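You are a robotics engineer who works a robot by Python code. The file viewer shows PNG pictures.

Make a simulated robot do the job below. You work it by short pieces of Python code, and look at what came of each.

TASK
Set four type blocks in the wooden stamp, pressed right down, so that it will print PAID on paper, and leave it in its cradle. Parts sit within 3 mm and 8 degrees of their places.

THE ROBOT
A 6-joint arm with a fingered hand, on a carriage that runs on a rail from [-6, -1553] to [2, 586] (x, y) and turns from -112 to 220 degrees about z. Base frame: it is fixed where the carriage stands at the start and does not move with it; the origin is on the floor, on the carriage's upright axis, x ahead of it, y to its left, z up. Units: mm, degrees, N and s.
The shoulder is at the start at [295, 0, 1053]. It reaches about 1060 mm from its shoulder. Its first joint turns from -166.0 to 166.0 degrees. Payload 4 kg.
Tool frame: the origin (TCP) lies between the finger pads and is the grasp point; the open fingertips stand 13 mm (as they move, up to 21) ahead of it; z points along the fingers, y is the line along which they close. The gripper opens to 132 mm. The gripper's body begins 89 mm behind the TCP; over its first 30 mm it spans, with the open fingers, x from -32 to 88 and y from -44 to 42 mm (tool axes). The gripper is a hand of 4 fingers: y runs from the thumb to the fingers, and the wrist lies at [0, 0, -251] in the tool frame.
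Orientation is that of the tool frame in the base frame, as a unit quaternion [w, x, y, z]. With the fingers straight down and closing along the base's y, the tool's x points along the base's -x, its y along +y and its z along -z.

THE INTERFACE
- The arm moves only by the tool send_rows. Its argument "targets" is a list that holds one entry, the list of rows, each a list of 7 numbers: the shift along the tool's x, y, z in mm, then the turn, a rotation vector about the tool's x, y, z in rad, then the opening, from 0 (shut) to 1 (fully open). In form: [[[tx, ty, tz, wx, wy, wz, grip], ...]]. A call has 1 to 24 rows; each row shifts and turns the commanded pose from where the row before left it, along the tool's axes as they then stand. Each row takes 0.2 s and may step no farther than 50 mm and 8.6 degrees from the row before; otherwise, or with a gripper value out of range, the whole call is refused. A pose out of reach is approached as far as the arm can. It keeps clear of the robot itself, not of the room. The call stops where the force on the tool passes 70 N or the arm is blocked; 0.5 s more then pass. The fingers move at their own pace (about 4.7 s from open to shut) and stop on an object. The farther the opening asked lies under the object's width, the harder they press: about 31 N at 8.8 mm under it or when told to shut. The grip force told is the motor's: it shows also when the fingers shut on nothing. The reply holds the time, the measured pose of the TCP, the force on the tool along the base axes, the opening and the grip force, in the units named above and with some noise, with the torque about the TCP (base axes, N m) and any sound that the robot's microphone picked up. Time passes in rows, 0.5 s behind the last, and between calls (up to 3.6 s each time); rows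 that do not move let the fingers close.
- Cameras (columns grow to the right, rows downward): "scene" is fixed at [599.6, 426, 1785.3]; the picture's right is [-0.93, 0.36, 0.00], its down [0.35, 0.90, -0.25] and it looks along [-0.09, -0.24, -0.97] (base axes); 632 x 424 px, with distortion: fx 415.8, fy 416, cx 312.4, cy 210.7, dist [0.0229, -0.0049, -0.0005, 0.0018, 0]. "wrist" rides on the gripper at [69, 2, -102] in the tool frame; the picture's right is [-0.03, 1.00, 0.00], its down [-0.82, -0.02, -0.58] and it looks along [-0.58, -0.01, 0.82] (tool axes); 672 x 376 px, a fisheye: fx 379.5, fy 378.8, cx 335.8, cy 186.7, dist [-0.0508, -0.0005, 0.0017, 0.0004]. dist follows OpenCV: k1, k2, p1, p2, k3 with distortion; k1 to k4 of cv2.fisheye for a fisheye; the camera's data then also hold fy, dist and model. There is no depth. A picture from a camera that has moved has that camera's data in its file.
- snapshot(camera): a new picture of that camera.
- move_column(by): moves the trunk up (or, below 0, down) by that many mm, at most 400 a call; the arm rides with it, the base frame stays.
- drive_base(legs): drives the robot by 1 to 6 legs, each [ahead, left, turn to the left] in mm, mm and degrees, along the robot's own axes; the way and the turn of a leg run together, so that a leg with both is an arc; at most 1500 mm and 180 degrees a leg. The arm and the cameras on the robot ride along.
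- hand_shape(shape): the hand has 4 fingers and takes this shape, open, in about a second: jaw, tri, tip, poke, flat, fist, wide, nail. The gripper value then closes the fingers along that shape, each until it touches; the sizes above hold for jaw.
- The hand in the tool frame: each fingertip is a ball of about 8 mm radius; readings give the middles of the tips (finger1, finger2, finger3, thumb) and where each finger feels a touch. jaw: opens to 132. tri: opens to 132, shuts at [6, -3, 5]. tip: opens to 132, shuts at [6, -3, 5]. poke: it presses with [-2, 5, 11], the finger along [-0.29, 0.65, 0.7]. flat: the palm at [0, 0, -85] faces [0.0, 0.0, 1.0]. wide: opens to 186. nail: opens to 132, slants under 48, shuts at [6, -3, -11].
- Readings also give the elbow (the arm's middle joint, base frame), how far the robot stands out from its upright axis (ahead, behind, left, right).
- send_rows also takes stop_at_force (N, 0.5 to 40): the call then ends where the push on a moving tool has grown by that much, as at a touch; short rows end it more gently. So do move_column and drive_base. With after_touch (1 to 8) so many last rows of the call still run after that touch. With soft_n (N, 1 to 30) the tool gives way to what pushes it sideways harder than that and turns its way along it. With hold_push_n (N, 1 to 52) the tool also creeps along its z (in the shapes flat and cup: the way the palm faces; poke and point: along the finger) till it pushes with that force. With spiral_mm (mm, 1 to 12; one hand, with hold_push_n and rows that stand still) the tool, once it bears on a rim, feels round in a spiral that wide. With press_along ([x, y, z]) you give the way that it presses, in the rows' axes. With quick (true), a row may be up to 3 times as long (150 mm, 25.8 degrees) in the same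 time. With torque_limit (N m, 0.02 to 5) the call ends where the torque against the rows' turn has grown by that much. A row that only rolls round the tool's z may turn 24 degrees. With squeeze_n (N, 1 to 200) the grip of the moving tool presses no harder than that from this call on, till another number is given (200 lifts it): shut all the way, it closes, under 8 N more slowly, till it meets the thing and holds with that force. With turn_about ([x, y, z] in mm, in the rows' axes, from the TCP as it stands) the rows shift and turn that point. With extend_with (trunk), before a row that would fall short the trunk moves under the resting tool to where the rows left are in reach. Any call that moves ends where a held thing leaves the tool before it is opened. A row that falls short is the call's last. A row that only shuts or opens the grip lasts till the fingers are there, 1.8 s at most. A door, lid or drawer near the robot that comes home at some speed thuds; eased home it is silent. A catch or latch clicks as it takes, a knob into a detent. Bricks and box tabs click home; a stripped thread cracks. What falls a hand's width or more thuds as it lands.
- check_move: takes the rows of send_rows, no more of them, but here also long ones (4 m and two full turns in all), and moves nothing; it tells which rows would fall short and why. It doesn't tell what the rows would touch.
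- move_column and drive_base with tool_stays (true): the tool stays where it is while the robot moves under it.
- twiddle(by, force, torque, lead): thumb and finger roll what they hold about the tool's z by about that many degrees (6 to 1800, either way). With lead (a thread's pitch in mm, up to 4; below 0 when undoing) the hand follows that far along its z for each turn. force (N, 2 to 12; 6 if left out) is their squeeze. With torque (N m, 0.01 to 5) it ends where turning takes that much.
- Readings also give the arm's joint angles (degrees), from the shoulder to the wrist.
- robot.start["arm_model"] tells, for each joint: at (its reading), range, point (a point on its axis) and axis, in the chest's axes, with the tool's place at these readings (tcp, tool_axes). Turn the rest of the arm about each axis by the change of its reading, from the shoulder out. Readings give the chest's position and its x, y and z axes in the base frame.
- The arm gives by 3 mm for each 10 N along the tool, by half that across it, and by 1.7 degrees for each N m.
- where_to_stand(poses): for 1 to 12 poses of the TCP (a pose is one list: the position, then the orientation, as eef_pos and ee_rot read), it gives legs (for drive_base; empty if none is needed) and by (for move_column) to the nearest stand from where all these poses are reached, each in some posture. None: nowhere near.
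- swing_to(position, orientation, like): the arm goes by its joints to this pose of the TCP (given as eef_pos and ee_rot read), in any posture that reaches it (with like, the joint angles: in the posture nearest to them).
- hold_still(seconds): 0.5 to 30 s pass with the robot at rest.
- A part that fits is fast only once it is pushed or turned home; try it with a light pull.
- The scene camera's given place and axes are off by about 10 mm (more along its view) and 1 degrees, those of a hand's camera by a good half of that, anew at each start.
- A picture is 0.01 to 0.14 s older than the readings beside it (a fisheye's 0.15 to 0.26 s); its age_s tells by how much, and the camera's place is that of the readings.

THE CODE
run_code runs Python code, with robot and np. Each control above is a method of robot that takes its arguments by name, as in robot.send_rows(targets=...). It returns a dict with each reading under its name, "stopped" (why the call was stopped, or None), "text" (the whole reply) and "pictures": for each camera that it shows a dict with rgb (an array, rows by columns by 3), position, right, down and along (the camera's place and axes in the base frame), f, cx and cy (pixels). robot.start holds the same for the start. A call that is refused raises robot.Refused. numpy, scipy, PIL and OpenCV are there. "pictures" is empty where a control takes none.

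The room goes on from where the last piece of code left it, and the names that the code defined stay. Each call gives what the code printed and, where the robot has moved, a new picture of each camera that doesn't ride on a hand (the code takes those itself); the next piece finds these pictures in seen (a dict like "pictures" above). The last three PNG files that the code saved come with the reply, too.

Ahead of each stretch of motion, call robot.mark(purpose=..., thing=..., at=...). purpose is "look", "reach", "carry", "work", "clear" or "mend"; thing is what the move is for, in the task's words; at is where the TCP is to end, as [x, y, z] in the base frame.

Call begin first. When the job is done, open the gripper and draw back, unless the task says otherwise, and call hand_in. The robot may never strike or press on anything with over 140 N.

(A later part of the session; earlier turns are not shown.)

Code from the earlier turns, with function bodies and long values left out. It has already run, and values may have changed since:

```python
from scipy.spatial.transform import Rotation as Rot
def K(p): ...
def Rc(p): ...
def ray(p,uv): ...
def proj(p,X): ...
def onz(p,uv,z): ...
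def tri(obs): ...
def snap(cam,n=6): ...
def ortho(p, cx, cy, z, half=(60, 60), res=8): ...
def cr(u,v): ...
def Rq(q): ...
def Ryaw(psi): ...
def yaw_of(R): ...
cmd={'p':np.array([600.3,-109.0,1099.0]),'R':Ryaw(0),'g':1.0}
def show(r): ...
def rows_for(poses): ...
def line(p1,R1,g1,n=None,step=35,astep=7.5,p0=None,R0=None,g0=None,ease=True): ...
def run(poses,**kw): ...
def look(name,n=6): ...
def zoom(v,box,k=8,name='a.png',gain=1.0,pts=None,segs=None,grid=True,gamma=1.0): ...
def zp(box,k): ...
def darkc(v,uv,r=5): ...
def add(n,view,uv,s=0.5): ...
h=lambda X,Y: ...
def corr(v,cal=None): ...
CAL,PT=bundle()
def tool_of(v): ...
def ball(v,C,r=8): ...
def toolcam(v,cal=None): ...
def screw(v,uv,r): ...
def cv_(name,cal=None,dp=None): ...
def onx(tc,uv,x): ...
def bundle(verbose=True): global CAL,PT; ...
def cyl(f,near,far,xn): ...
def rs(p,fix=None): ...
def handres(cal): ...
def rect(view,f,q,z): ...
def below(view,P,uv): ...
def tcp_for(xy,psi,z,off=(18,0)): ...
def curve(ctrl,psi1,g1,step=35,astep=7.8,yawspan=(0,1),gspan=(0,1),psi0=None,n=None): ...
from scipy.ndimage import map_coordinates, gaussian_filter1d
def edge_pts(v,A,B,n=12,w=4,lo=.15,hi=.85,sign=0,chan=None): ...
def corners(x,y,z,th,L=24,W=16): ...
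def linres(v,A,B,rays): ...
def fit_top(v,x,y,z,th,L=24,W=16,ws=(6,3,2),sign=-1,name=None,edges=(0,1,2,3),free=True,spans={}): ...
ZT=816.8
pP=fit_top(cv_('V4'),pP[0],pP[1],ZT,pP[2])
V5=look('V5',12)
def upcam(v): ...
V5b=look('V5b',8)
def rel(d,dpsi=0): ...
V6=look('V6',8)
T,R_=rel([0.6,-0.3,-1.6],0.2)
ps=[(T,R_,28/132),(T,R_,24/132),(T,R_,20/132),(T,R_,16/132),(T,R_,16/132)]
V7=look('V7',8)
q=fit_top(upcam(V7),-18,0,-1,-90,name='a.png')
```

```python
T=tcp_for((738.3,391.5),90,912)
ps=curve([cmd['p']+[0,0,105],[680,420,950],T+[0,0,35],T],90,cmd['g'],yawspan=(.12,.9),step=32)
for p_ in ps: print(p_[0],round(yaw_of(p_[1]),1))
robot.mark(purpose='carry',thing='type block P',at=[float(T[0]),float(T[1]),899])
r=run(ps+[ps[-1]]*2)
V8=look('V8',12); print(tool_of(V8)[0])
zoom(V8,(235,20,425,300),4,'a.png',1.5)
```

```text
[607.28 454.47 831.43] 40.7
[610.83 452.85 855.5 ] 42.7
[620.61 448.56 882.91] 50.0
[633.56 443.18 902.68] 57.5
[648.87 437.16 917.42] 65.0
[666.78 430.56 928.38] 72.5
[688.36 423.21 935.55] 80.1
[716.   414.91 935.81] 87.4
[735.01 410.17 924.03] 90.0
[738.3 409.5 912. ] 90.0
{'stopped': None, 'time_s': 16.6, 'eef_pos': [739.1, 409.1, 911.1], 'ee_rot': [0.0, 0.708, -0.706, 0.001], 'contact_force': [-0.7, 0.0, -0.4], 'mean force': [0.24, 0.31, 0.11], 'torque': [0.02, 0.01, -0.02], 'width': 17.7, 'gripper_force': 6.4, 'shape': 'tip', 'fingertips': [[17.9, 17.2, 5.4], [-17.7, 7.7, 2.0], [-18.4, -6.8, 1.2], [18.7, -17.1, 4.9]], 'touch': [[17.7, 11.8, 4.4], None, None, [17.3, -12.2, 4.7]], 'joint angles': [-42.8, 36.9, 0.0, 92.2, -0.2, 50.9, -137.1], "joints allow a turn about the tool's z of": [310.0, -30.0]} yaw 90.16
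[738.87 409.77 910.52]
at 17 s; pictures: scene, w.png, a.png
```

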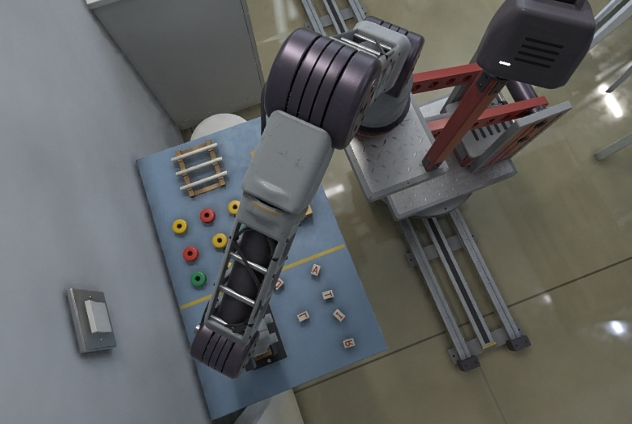

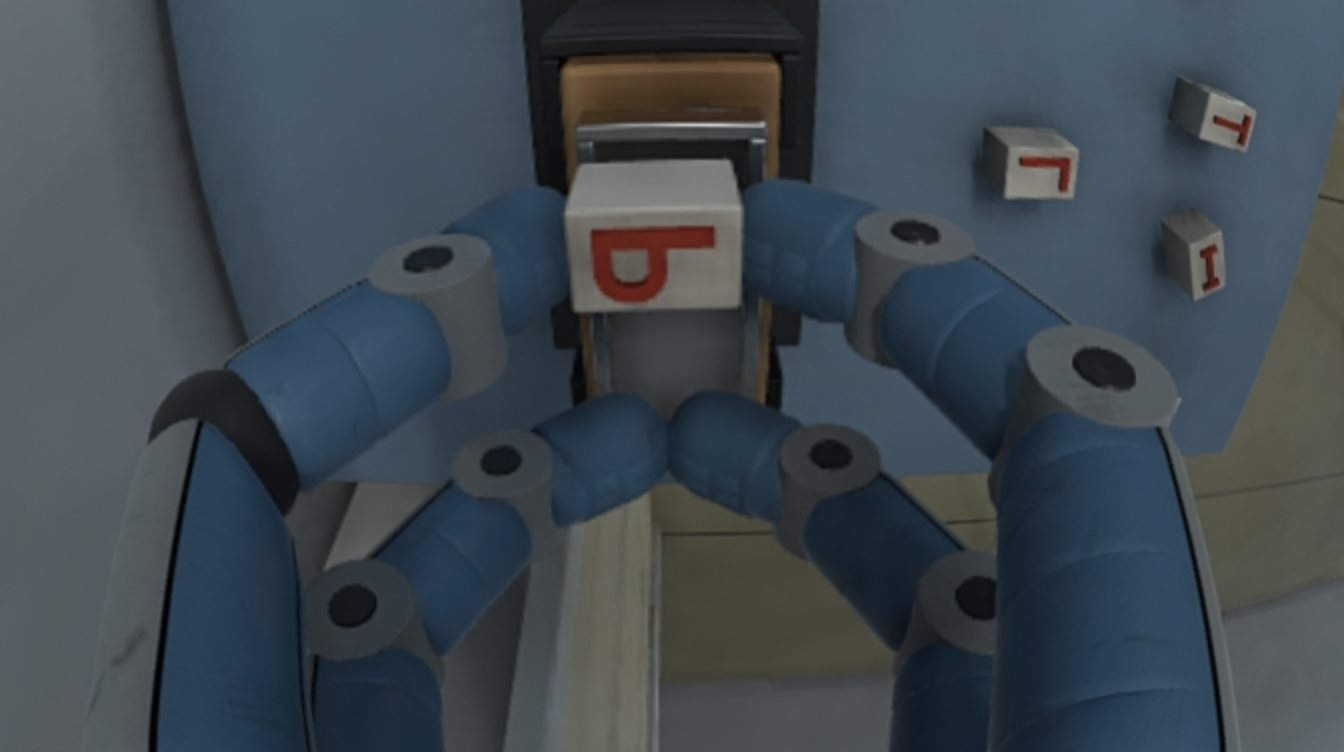

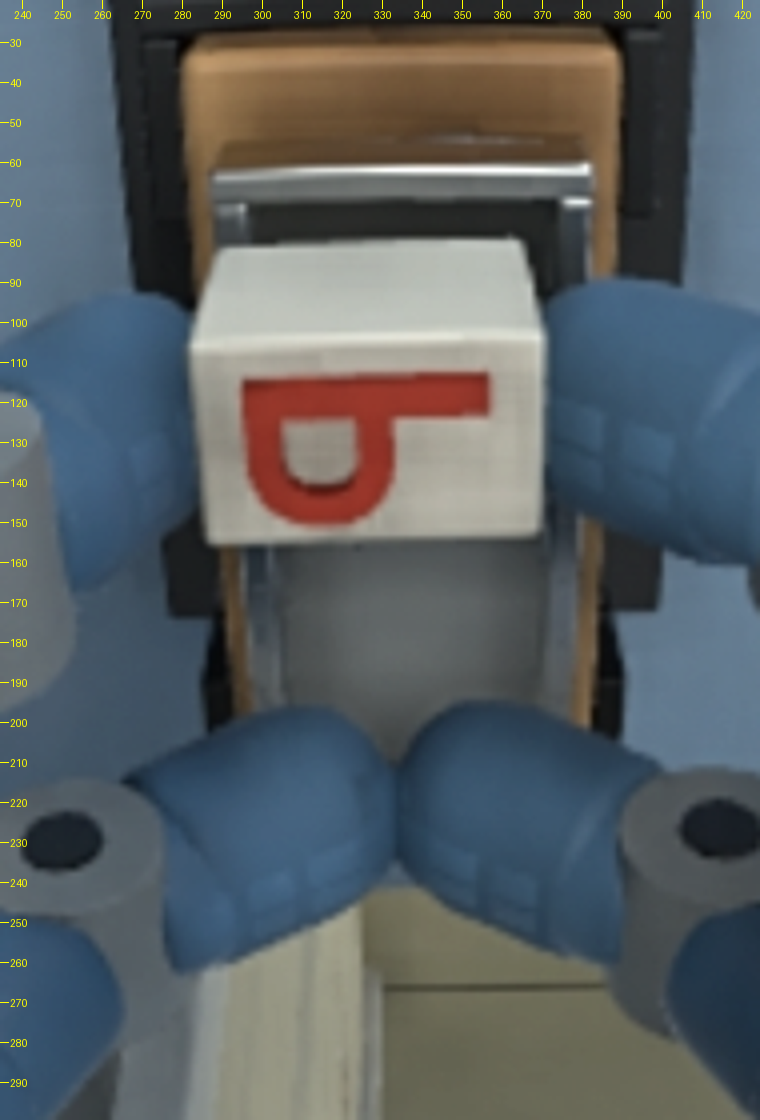

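```python
u=upcam(V8)
q=fit_top(u,-17.2,0,1,-90,ws=(4,3,2))
zoom(V8,(270,20,400,110),10,'a.png',1.5)
zoom(V8,(270,135,410,215),10,'b.png',1.8)
print(proj(cv_('V8'),[PT[k] for k in('rim_fr','rim_nr','rim_nl','rim_fl','T','I')]))
np.set_printoptions(linewidth=250)
g=V8['rgb'].astype(float)
for row in (66,75,160,172,186): print(row,g[row-1:row+2,284:310,2].mean(0).round().astype(int),g[row-1:row+2,364:388,2].mean(0).round().astype(int))
for col in (305,335,365): print(col,g[50:86,col-2:col+3,2].mean(1).round().astype(int))
```

```text
fit x,y,th,L,W [-17.62   0.03 -89.92  23.79  16.05] med res 0.19
[[287.07  68.3 ]
 [373.33  63.2 ]
 [368.87 227.02]
 [300.94 228.4 ]
 [613.49  60.36]
 [602.98 131.87]]
66 [39 45 53 59 68 75 76 75 75 75 75 75 75 74 74 74 73 73 73 73 72 70 71 70 71 71] [70 70 70 71 73 74 73 73 72 72 70 67 67 66 66 65 65 66 71 69 57 51 52 52]
75 [35 36 39 43 42 45 51 52 51 52 58 67 55 42 34 30 28 28 28 28 27 28 28 28 27 27] [26 25 25 25 25 25 25 25 24 25 32 43 45 46 46 46 51 65 63 48 45 45 48 52]
160 [21 21 20 19 18 20 29 30 27 26 33 49 49 37 36 36 36 46 58 51 43 41 41 41 43 45] [47 46 45 45 44 41 41 42 45 49 54 55 55 55 53 49 44 38 37 39 40 38 29 27]
172 [21 22 22 21 18 15 15 24 36 33 33 40 44 45 48 49 49 50 51 48 45 45 48 52 53 54] [55 54 52 52 51 49 48 50 57 65 66 66 66 68 66 53 42 39 41 45 29 16 15 25]
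186 [60 50 31 11  7  8  7 13 20 25 29 33 44 56 59 59 60 60 61 66 65 53 50 54 53 54] [50 49 48 48 47 46 48 56 61 63 63 63 62 60 55 50 46 47 44 39 21  8 10 10]
305 [ 36  36  34  34  32  30  30  31  31  31  32  53 100 106  95  74  69  71  72  62  47  29  25  26  27  28  28  27  26  29  44  82 121 119 117 118]
335 [ 32  31  30  31  32  33  34  33  32  30  39 108 179 111  72  72  75  76  73  47  30  24  25  26  26  27  26  24  24  54 104 116 120 119 119 119]
365 [ 34  34  33  30  35  41  35  31  30  30  49 103 181 129  71  67  70  73  75  53  33  24  24  25  25  25  25  24  25  37  66  80  85  88  91  94]
at 17 s; pictures: a.png, b.png
```

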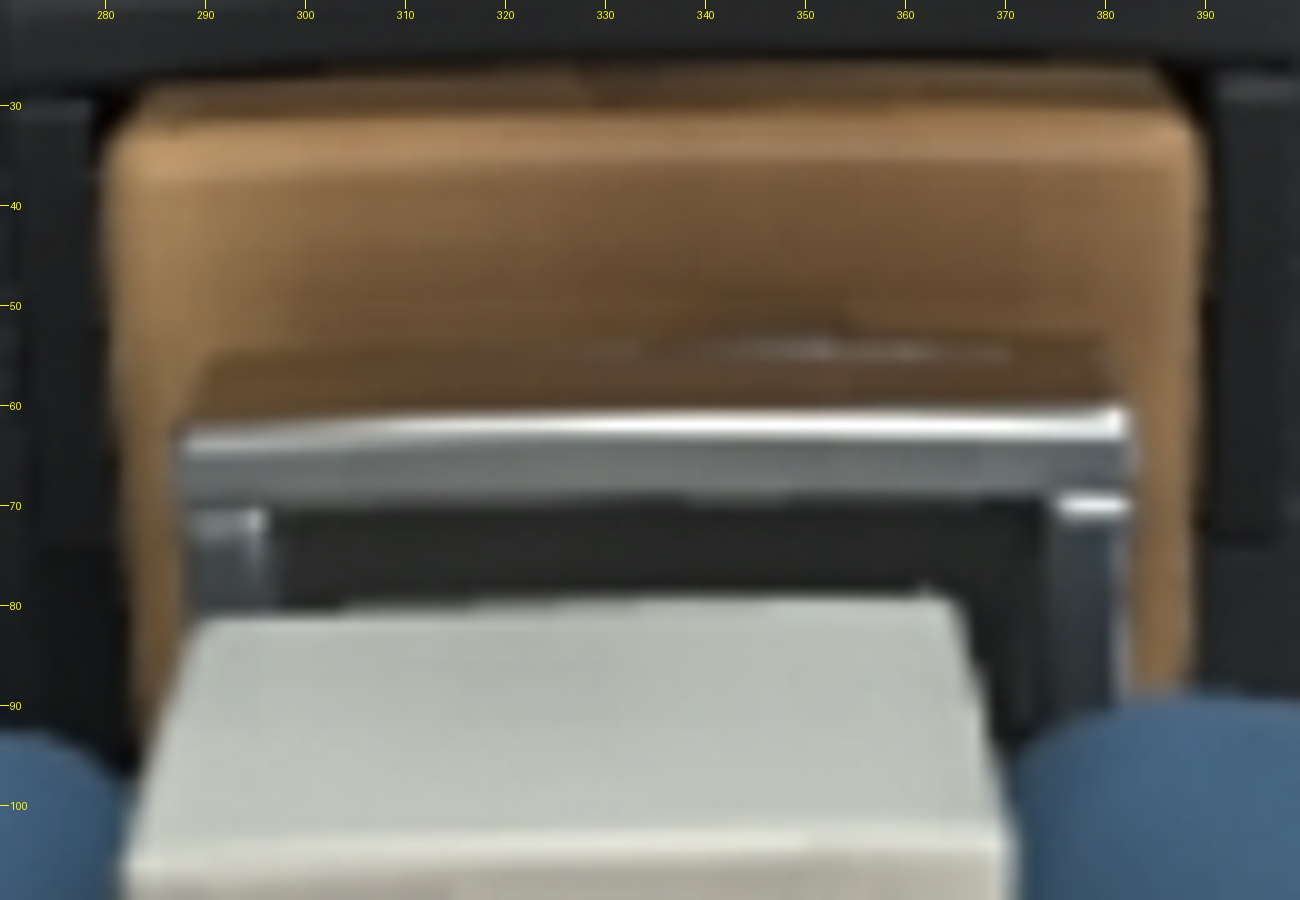

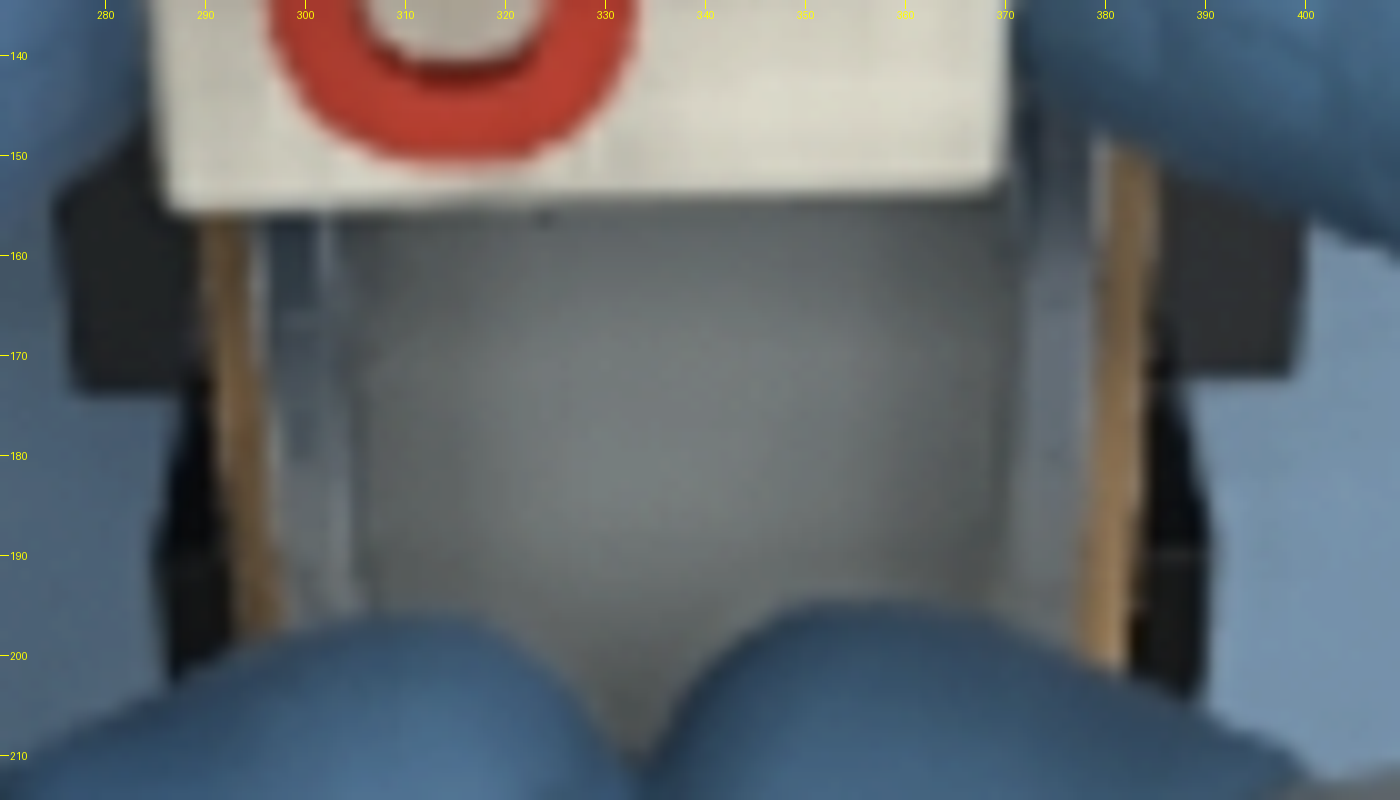

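```python
for zr in (-22,-23.5,-25):
    P_={k:onz(u,uv,zr) for k,uv in dict(il=(296.6,75),ir=(374.2,75),il2=(303.2,160),ir2=(372.2,160),il3=(305,186),ir3=(370.7,186),ol=(286.9,66),or_=(383.7,66),e1=(305,69.9),e2=(335,68.9),e3=(365,69.1),o2=(335,60.7)).items()}
    print(zr,P_)
    print('centre',[(P_['il'+s][1]+P_['ir'+s][1])/2 for s in('','2','3')],'w',[P_['ir'+s][1]-P_['il'+s][1] for s in('','2','3')])
for zb in (-15,-16.5,-18): print(zb,onz(u,(289,81.2),zb),onz(u,(365.2,79.2),zb))
v=cv_('V8')
pI=fit_top(v,*PT['I'],-64,ws=(4,3,2)); pT=fit_top(v,*PT['T'],174,ws=(4,3,2))
add('I','V8',proj(v,[pI[0],pI[1],PT['I'][2]])[0],.5); add('T','V8',proj(v,[pT[0],pT[1],PT['T'][2]])[0],.5)
add('rim_fr','V8',(291.3,66.2),.5); add('rim_nr','V8',(379,64.8),.5); add('c_nl','V8',h(1223,453),.8)
bundle(False); print({k:PT[k] for k in('A','I','D','rim_fl','rim_nl','rim_fr','rim_nr','c_nl')})
```

```text
-22 {'il': array([-26.03,  -9.85, -22.  ]), 'ir': array([-25.37,  14.95, -22.  ]), 'il2': array([  6.22,  -9.86, -22.  ]), 'ir2': array([  6.87,  14.9 , -22.  ]), 'il3': array([ 17.71, -10.04, -22.  ]), 'ir3': array([ 18.37,  14.65, -22.  ]), 'ol': array([-29.29, -12.75, -22.  ]), 'or_': array([-28.47,  17.95, -22.  ]), 'e1': array([-27.65,  -7.06, -22.  ]), 'e2': array([-27.64,   2.47, -22.  ]), 'e3': array([-27.41,  11.99, -22.  ]), 'o2': array([-30.43,   2.55, -22.  ])}
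centre [np.float64(2.5465684039961918), np.float64(2.517704483876697), np.float64(2.3055388800820786)] w [np.float64(24.801260025360964), np.float64(24.762638068198566), np.float64(24.690425970386663)]
-23.5 {'il': array([-25.53, -10.03, -23.5 ]), 'ir': array([-24.86,  15.09, -23.5 ]), 'il2': array([  7.14, -10.04, -23.5 ]), 'ir2': array([  7.8 ,  15.05, -23.5 ]), 'il3': array([ 18.78, -10.22, -23.5 ]), 'ir3': array([ 19.45,  14.79, -23.5 ]), 'ol': array([-28.83, -12.96, -23.5 ]), 'or_': array([-28.  ,  18.14, -23.5 ]), 'e1': array([-27.17,  -7.2 , -23.5 ]), 'e2': array([-27.16,   2.46, -23.5 ]), 'e3': array([-26.93,  12.09, -23.5 ]), 'o2': array([-29.98,   2.53, -23.5 ])}
centre [np.float64(2.5326401721860545), np.float64(2.503402003657982), np.float64(2.2884854693159475)] w [np.float64(25.122832149201972), np.float64(25.083709421321515), np.float64(25.01056102440075)]
-25 {'il': array([-25.02, -10.2 , -25.  ]), 'ir': array([-24.35,  15.24, -25.  ]), 'il2': array([  8.06, -10.21, -25.  ]), 'ir2': array([  8.72,  15.19, -25.  ]), 'il3': array([ 19.85, -10.39, -25.  ]), 'ir3': array([ 20.52,  14.94, -25.  ]), 'ol': array([-28.38, -13.18, -25.  ]), 'or_': array([-27.53,  18.32, -25.  ]), 'e1': array([-26.69,  -7.33, -25.  ]), 'e2': array([-26.68,   2.44, -25.  ]), 'e3': array([-26.45,  12.2 , -25.  ]), 'o2': array([-29.54,   2.52, -25.  ])}
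centre [np.float64(2.518711940375919), np.float64(2.48909952343927), np.float64(2.271432058549813)] w [np.float64(25.444404273042977), np.float64(25.404780774444465), np.float64(25.33069607841484)]
-15 [-26.47 -11.49 -15.  ] [-26.39  11.55 -15.  ]
-16.5 [-25.94 -11.7  -16.5 ] [-25.86  11.66 -16.5 ]
-18 [-25.41 -11.91 -18.  ] [-25.33  11.77 -18.  ]
fit x,y,th,L,W [555.45 438.87 -63.69  24.1   15.92] med res 0.09
fit x,y,th,L,W [561.98 387.   175.5   23.82  16.15] med res 0.10
cal [ 1.95 -1.43  9.25 -0.33 -0.01  0.07 -3.05 -1.12 -5.47 -0.31 -0.65  0.02] 
sd [0.26 0.33 0.51 0.14 0.11 0.05 5.38 5.05 3.05 0.31 0.32 0.18] cost 27.67885370742801 cam in tool [ 64.68   3.55 -93.83]
{'S0': array([ 0.02, -0.01,  0.01,  0.  , -0.01,  0.  ]), 'V1': array([ 0.34, -0.3 , -0.03, -0.07, -0.13, -0.14]), 'V2': array([0.12, 0.6 , 0.17, 0.06, 0.01, 0.05]), 'W0': array([-0.24,  0.88,  0.15,  0.14, -0.  ,  0.  ]), 'V4': array([-0.65, -0.33, -0.14, -0.03,  0.1 , -0.01]), 'V8': array([ 0.06, -0.07, -0.05, -0.02, -0.02,  0.04])}
{'A': array([568.21, 323.44, 817.52]), 'I': array([556.04, 438.11, 817.53]), 'D': array([661.4 , 321.8 , 817.52]), 'rim_fl': array([750.89, 448.89, 888.55]), 'rim_nl': array([722.93, 448.89, 888.55]), 'rim_fr': array([750.29, 380.52, 888.53]), 'rim_nr': array([722.54, 380.61, 888.58]), 'c_nl': array([479.95, 544.69, 797.84])}
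at 17 s; pictures: none, as the robot has not moved
```

```python
T,R_=rel([-0.9,2.3,-2.8],-0.3)
ps=line(T,R_,0,n=2)
r=run(ps+[ps[-1]]*2,squeeze_n=12)
V9=look('V9',12); print(T,tool_of(V9)[0])
def scan(v,a,b,sign,chan=(0,0,1),half=2):
    # strongest edge between pixels a and b
    a=np.array(a,float);b=np.array(b,float); L=np.linalg.norm(b-a); d=(b-a)/L; nn=np.array([-d[1],d[0]]); s=np.arange(-2,L+2,.1)
    g=v['rgb'].astype(float)@np.array(chan,float); pr=0
    for k in range(-half,half+1):
        c_=a+s[:,None]*d+k*nn; pr=pr+map_coordinates(g,[c_[:,1],c_[:,0]],order=1)
    gr=gaussian_filter1d(pr,6,order=1)*sign; gr[(s<0)|(s>L)]=-1e9
    return a+s[gr.argmax()]*d
def rim(v,z,y0,x0,name='a.png',xs=(8,13,18),w=1.3):
    u=upcam(v); P=lambda x,y:proj(u,[x,y,z])[0]; pts=[]
    def e(a,b,sg,ch=(0,0,1)): p=scan(v,P(*a),P(*b),sg,ch); pts.append(p); return onz(u,p,z)
    ch=(-1,0,1)
    eo=[e((x0-2.8-2,y0+dy),(x0-2.8+2,y0+dy),1)[0] for dy in(-9,0,9)]; x0=np.mean(eo)+2.8
    ei=[e((x0-1,y0+dy),(x0+1,y0+dy),-1)[0] for dy in(-9,0,9)]
    print('end outer',np.round(eo,2),'inner',np.round(ei,2))
    for x in (x0+2,)+tuple(xs):
        l=e((x,y0-15.2-w),(x,y0-15.2+w),1,ch)[1]; r_=e((x,y0+15.2+w),(x,y0+15.2-w),1,ch)[1]; m=(l+r_)/2
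        li=e((x,m-13.3),(x,m-11.7),-1)[1]; ri=e((x,m+13.3),(x,m+11.7),-1)[1]
        print('x %.1f outer mid %.2f w %.2f | inner mid %.2f w %.2f'%(x,m,r_-l,(li+ri)/2,ri-li))
    zoom(v,(260,10,400,210),6,name,1.6,pts=pts)
rim(V8,-22.5,2.5,-27.4,'b.png'); print()
rim(V9,-19.7,0.2,-26.5)
q=fit_top(upcam(V9),-17.5,0,0.7,-90,ws=(4,3,2))
```

```text
{'stopped': None, 'time_s': 17.5, 'eef_pos': [737.7, 407.9, 907.7], 'ee_rot': [0.0, 0.708, -0.706, 0.001], 'contact_force': [-0.1, 0.0, -0.2], 'mean force': [-0.24, -0.22, 0.0], 'torque': [-0.01, 0.01, -0.01], 'width': 17.1, 'gripper_force': 12.0, 'shape': 'tip', 'fingertips': [[17.7, 16.3, 5.2], [-17.8, 6.6, 1.2], [-17.4, -4.8, 1.2], [18.7, -17.1, 4.9]], 'touch': [[17.7, 12.1, 5.5], None, None, [18.0, -12.3, 4.2]], 'joint angles': [-42.8, 36.9, 0.0, 92.8, -0.2, 50.3, -137.0], "joints allow a turn about the tool's z of": [310.0, -30.0]} yaw 90.16
[736.09 408.6  909.2 ] [735.73 409.64 906.76]
end outer [-30.44 -30.27 -30.06] inner [-27.46 -27.56 -27.32]
x -25.5 outer mid 2.44 w 30.59 | inner mid 2.54 w 24.98
x 8.0 outer mid 2.26 w 30.84 | inner mid 2.70 w 24.56
x 13.0 outer mid 2.26 w 30.72 | inner mid 2.48 w 25.11
x 18.0 outer mid 2.20 w 31.02 | inner mid 2.22 w 24.97

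end outer [-28.93 -29.07 -28.93] inner [-26.19 -26.03 -26.09]
x -24.2 outer mid 0.59 w 31.07 | inner mid 1.28 w 24.84
x 8.0 outer mid 0.37 w 31.16 | inner mid 0.60 w 25.84
x 13.0 outer mid 0.43 w 31.30 | inner mid 0.03 w 24.55
x 18.0 outer mid 0.21 w 31.05 | inner mid -0.05 w 24.43
fit x,y,th,L,W [-17.42  -0.08 -89.57  23.84  16.18] med res 0.14
at 18 s; pictures: scene, w.png, b.png, a.png
```

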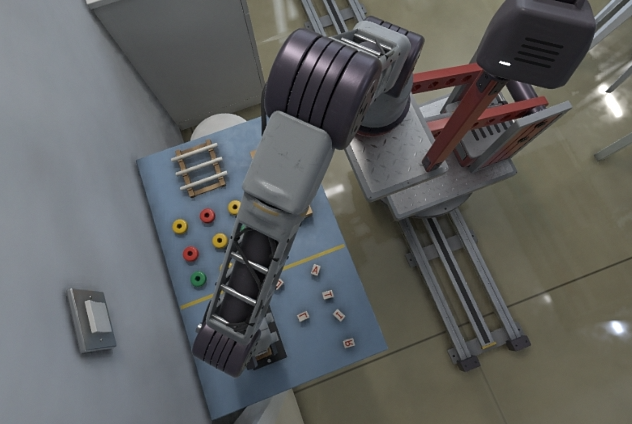

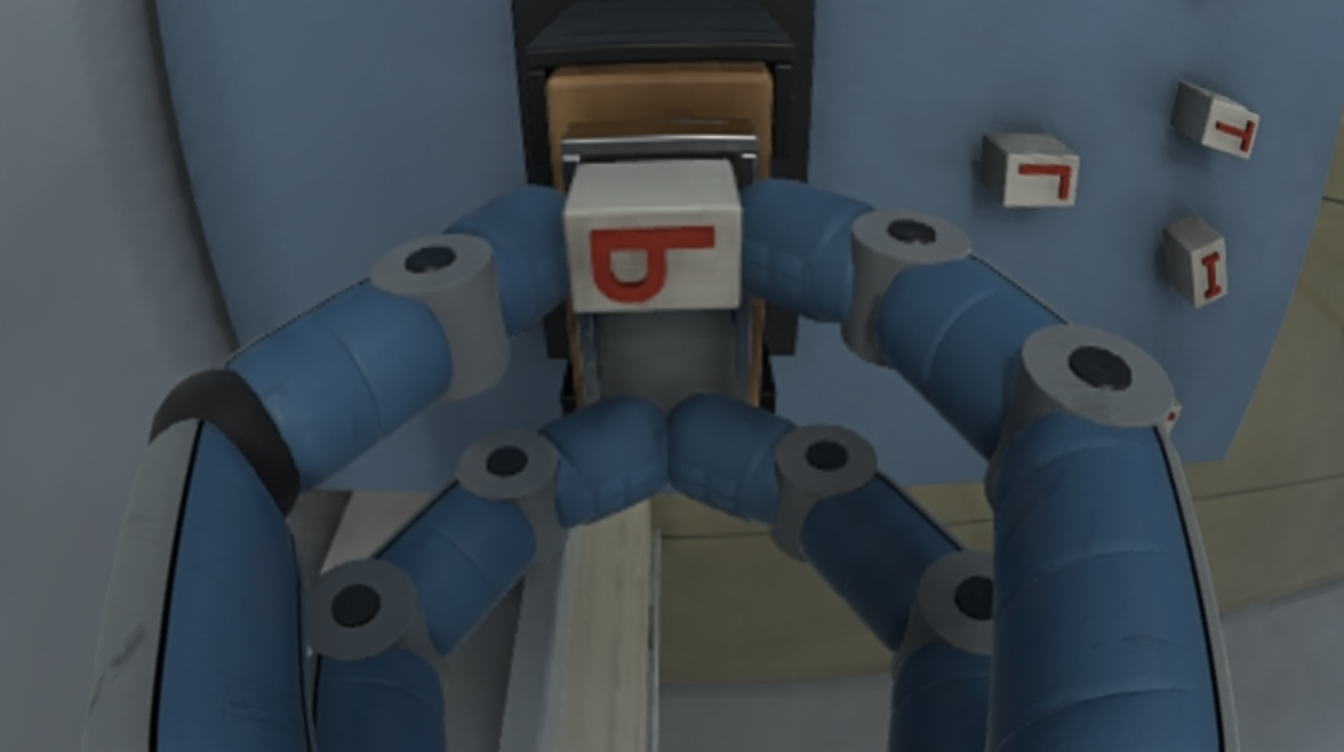

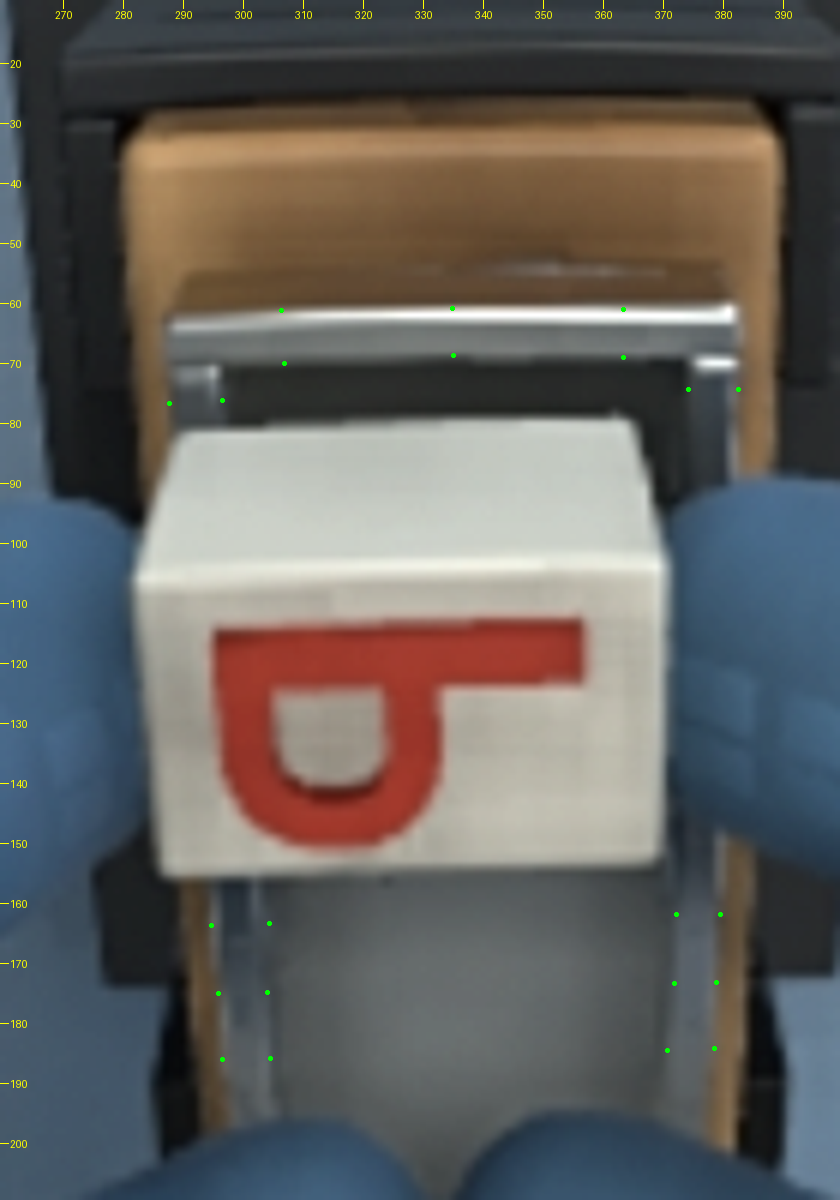

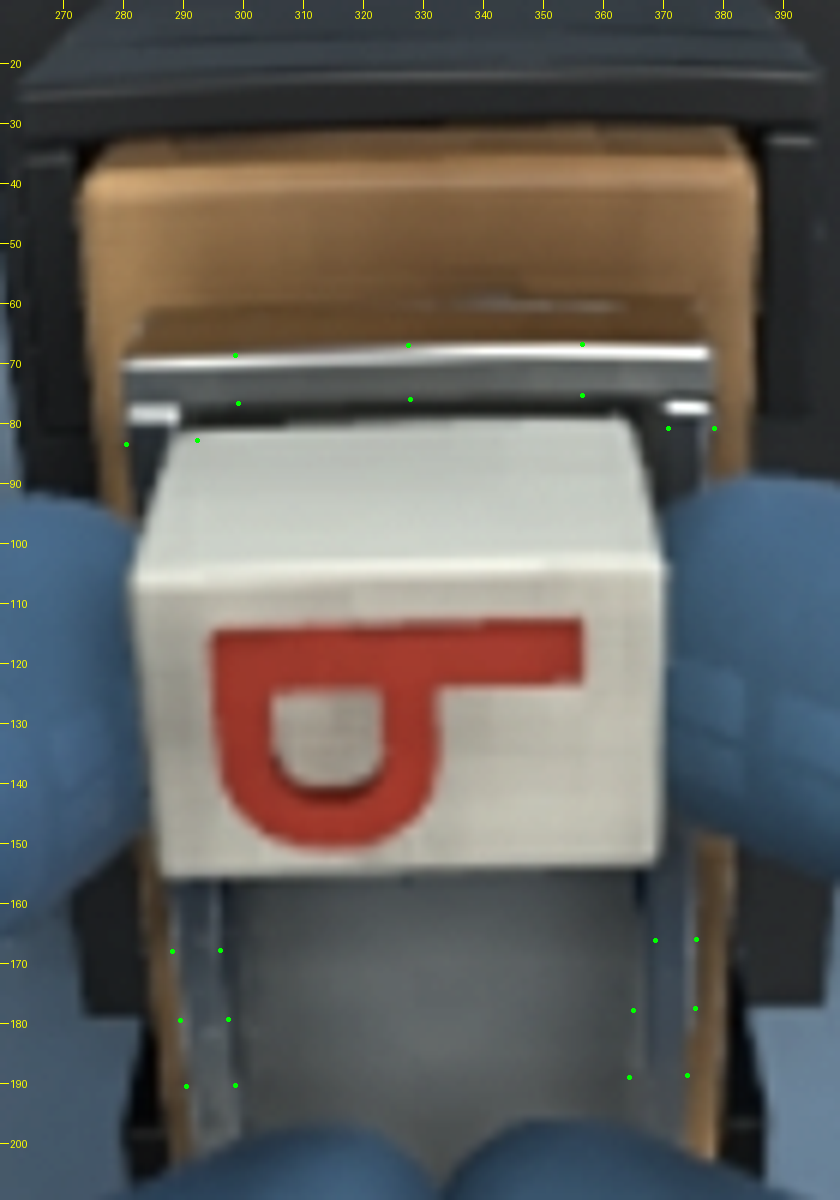

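```python
T1,R_=rel([-0.2,0.6,-0.5],-0.3)
ps=[(T1+[0,0,-d],R_,0) for d in (0,1.5,3,4.5,6,7)]
r=run(ps+[ps[-1]],stop_at_force=5)
V10=look('V10',12); print(cmd['p'],tool_of(V10)[0])
rim(V10,-12,0,-26.2)
q=fit_top(upcam(V10),-17.5,0,0.7,-90,ws=(4,3,2))
```

```text
{'stopped': None, 'time_s': 19.1, 'eef_pos': [736.4, 408.2, 902.5], 'ee_rot': [-0.001, -0.704, 0.71, -0.001], 'contact_force': [-0.8, 0.4, 2.5], 'torque': [-0.02, 0.06, 0.0], 'width': 17.1, 'gripper_force': 11.9, 'shape': 'tip', 'fingertips': [[17.7, 16.3, 5.2], [-17.8, 6.6, 1.2], [-17.4, -4.8, 1.2], [18.7, -17.1, 4.9]], 'touch': [[17.9, 11.2, 6.2], None, None, [18.1, -11.9, 5.1]], 'joint angles': [-42.8, 37.3, 0.0, 93.1, -0.2, 49.7, -136.5], "joints allow a turn about the tool's z of": [310.0, -30.0]} yaw 89.51
[735.59 408.4  901.7 ] [736.36 408.68 902.8 ]
end outer [-29.2  -29.21 -29.34] inner [-27.13 -27.16 -27.45]
x -24.5 outer mid -0.06 w 30.24 | inner mid 0.57 w 24.73
x 8.0 outer mid 0.08 w 30.38 | inner mid 0.30 w 25.40
x 13.0 outer mid 0.17 w 30.43 | inner mid 0.18 w 23.45
x 18.0 outer mid -0.01 w 30.30 | inner mid 0.69 w 24.98
fit x,y,th,L,W [-17.44  -0.09 -89.65  23.85  16.24] med res 0.12
at 19 s; pictures: scene, w.png, a.png
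```

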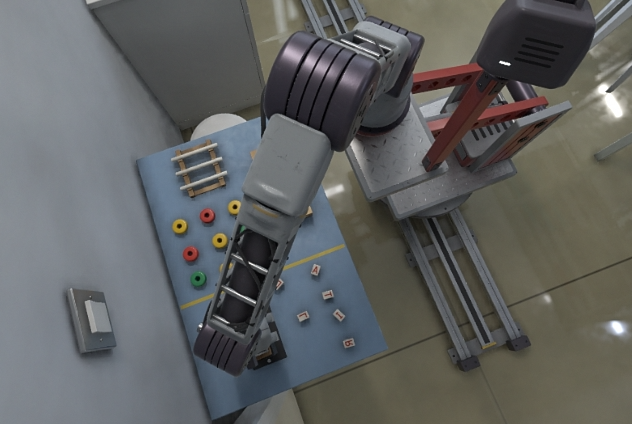

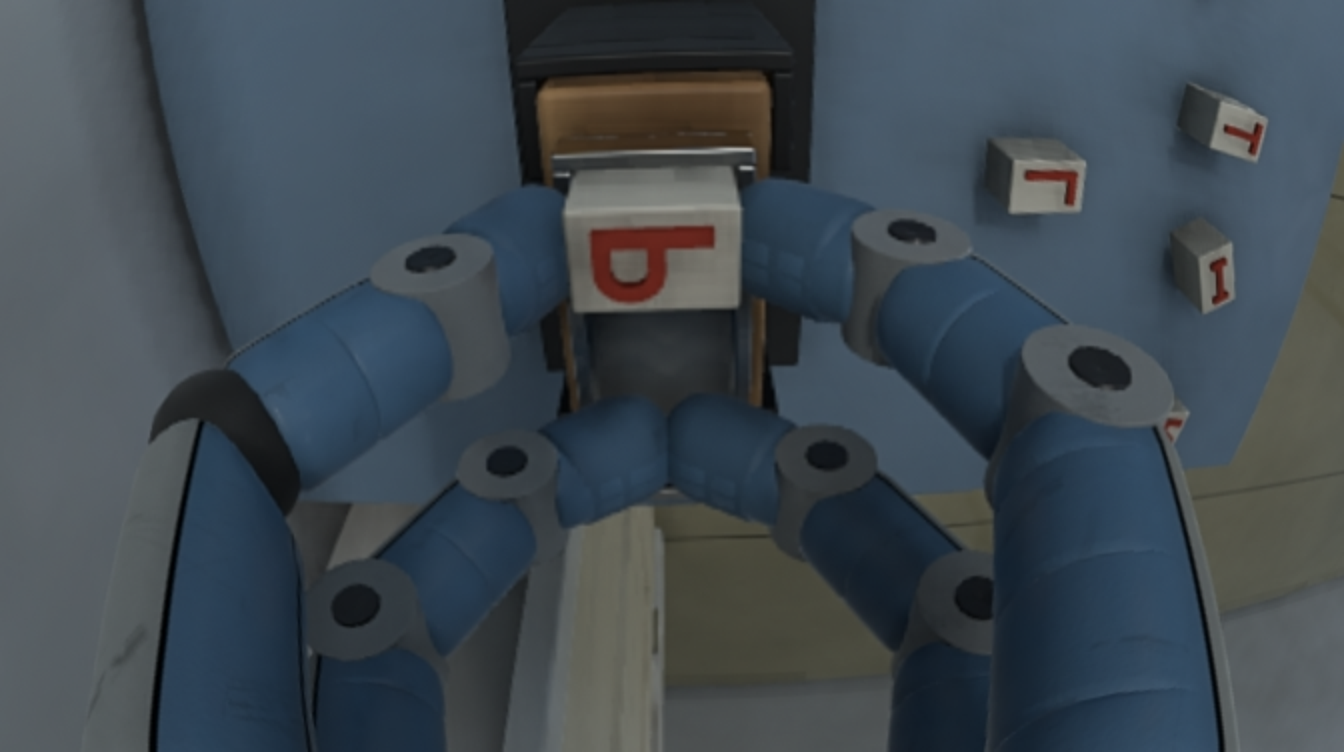

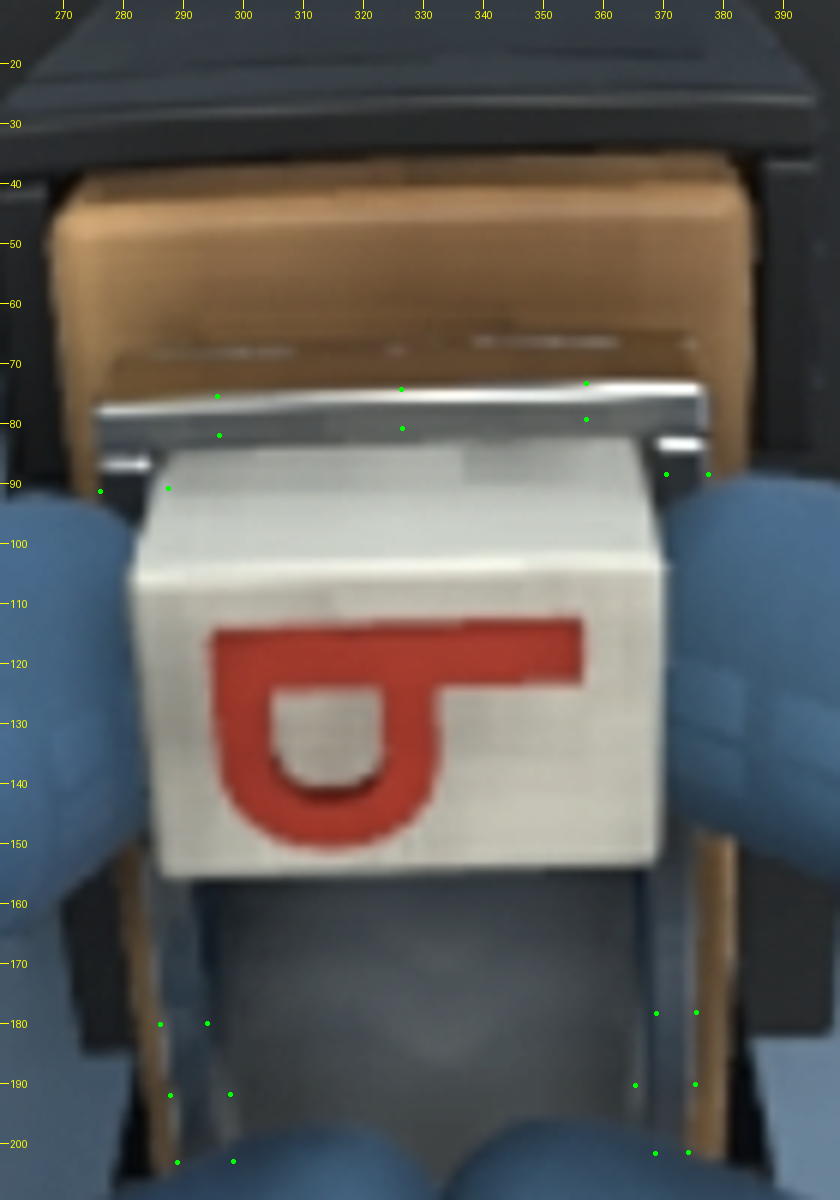

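```python
p0=cmd['p'].copy(); R_=cmd['R']
robot.mark(purpose='clear',thing='type block P',at=[float(p0[0]),float(p0[1]),float(p0[2]+20)])
g=32/132
ps=[(p0+[0,0,1],R_,26/132),(p0+[0,0,1.5],R_,g),(p0+[0,0,2],R_,g),(p0+[0,0,5],R_,g),(p0+[0,0,13],R_,g),(p0+[0,0,20],R_,g)]
r=run(ps+[ps[-1]])
V11=look('V11',12)
rim(V11,-33,0,-26)
q=fit_top(upcam(V11),-17.5,0,-21,-90,ws=(5,3,2),name='b.png')
```

```text
{'stopped': None, 'time_s': 21.5, 'eef_pos': [737.2, 407.6, 920.3], 'ee_rot': [-0.001, -0.704, 0.71, -0.002], 'contact_force': [-0.2, -0.3, 0.1], 'torque': [0.01, 0.0, 0.0], 'width': 32.1, 'gripper_force': 0.0, 'shape': 'tip', 'fingertips': [[18.4, 23.1, 5.3], [-18.2, 23.2, 5.6], [-18.0, -22.5, 4.9], [18.0, -24.0, 4.7]], 'joint angles': [-42.8, 35.9, 0.0, 92.4, -0.2, 51.7, -136.5], "joints allow a turn about the tool's z of": [310.0, -30.0]} yaw 89.51
end outer [-28.   -27.82 -28.08] inner [-25.04 -24.86 -25.05]
x -23.2 outer mid 0.15 w 31.94 | inner mid 0.11 w 26.39
x 8.0 outer mid 0.33 w 32.18 | inner mid 0.16 w 26.02
x 13.0 outer mid 0.30 w 32.08 | inner mid 0.30 w 25.89
x 18.0 outer mid 0.25 w 31.78 | inner mid 0.35 w 26.16
fit x,y,th,L,W [-17.58   0.03 -90.83  24.51  16.53] med res 0.19
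at 21 s; pictures: scene, w.png, a.png, b.png
```

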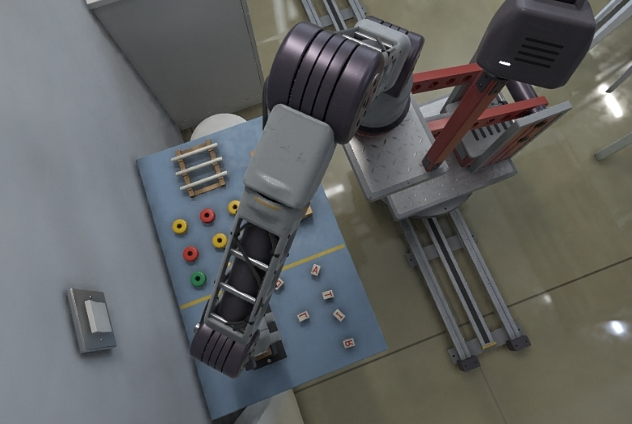

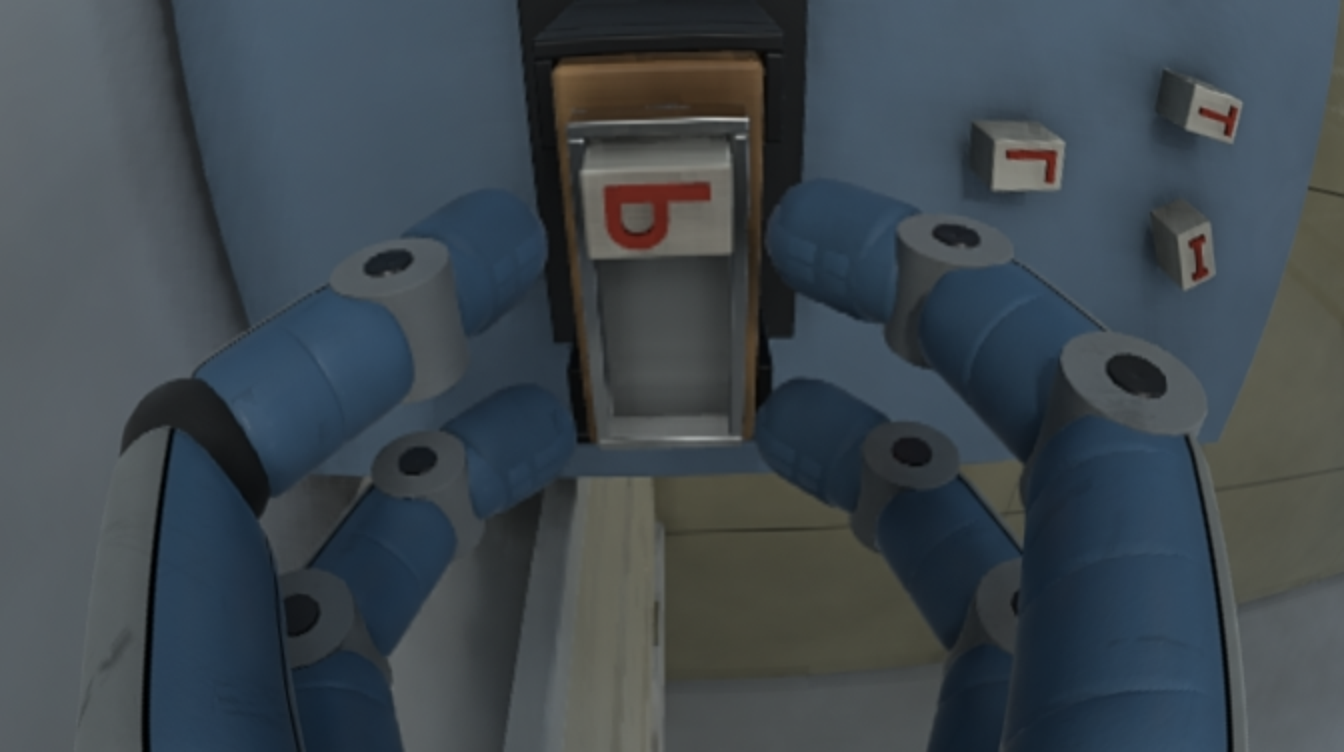

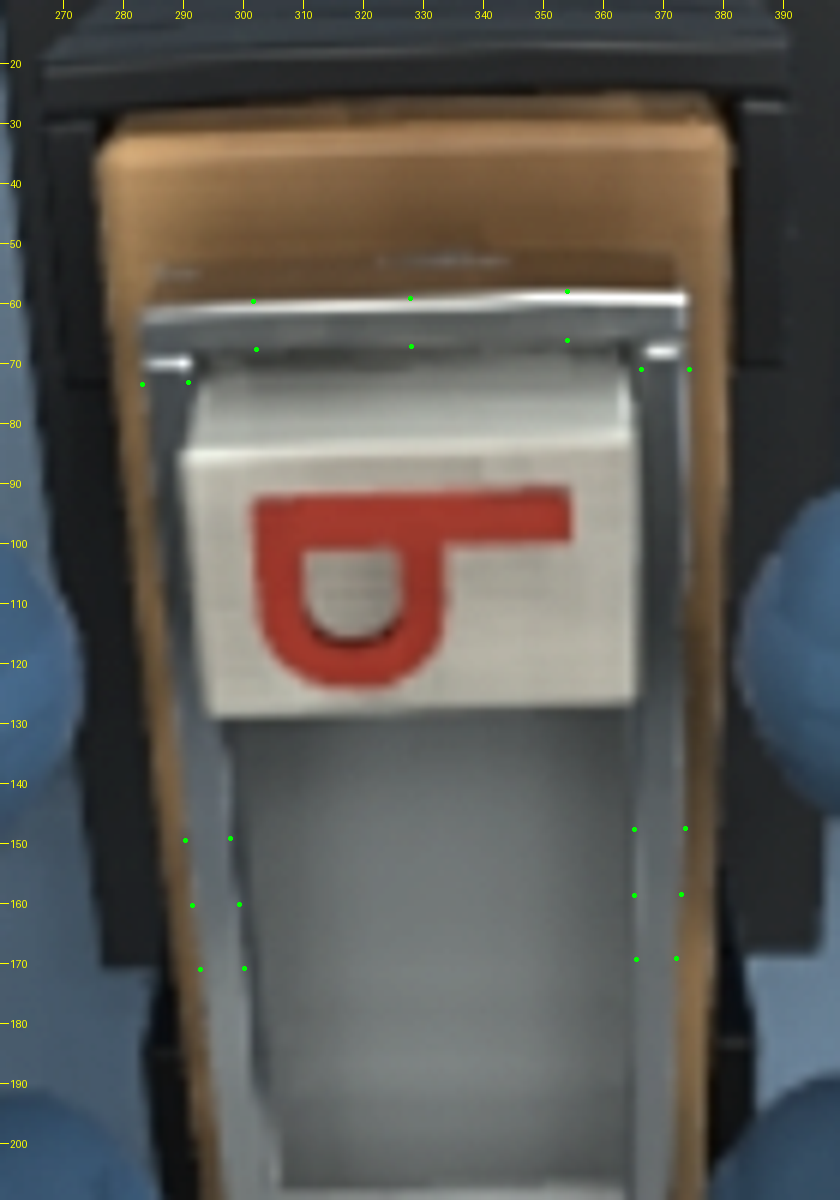

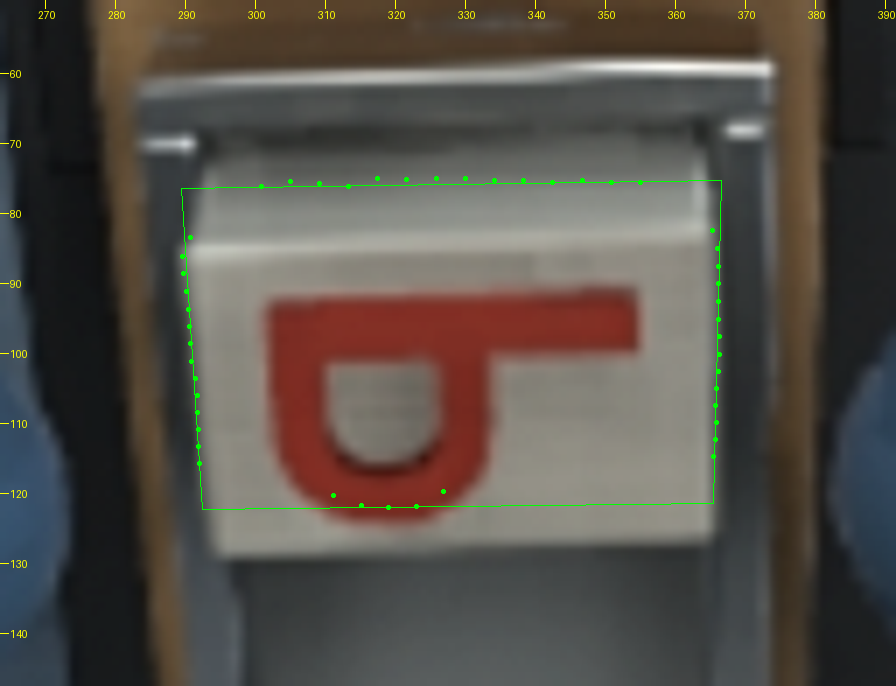

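```python
V11b=look('V11b',12); print(np.abs(V11b['rgb'].astype(float)-V11['rgb']).mean(),tool_of(V11)[0],tool_of(V11b)[0])
u=upcam(V11b)
rim(V11b,-28.4,0.2,-26.5,xs=(0,10,20,30))
q=fit_top(u,-15.5,0,-17.5,-90,ws=(3,2,2),name='b.png')
zoom(V11b,(280,170,390,235),12,'c.png',1.6)
g=V11b['rgb'].astype(float)
print(list(zip(range(200,226),g[200:226,330:338,0].mean(1).round().astype(int).tolist())))
```

```text
0.24959763382303277 [736.47 407.7  920.59] [736.47 407.7  920.59]
end outer [-29.34 -29.17 -29.38] inner [-26.53 -26.31 -26.35]
x -24.5 outer mid 0.28 w 30.75 | inner mid 0.19 w 25.48
x 0.0 outer mid 0.45 w 30.82 | inner mid 0.74 w 25.13
x 10.0 outer mid 0.40 w 30.93 | inner mid 0.42 w 24.96
x 20.0 outer mid 0.42 w 30.73 | inner mid 0.53 w 25.29
x 30.0 outer mid 0.53 w 31.02 | inner mid 1.07 w 24.54
fit x,y,th,L,W [-16.69   0.16 -89.52  23.74  15.94] med res 0.19
[(200, 66), (201, 65), (202, 64), (203, 63), (204, 62), (205, 60), (206, 61), (207, 64), (208, 80), (209, 90), (210, 93), (211, 94), (212, 96), (213, 97), (214, 97), (215, 97), (216, 97), (217, 100), (218, 119), (219, 126), (220, 95), (221, 79), (222, 79), (223, 72), (224, 62), (225, 55)]
at 21 s; pictures: a.png, b.png, c.png
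```

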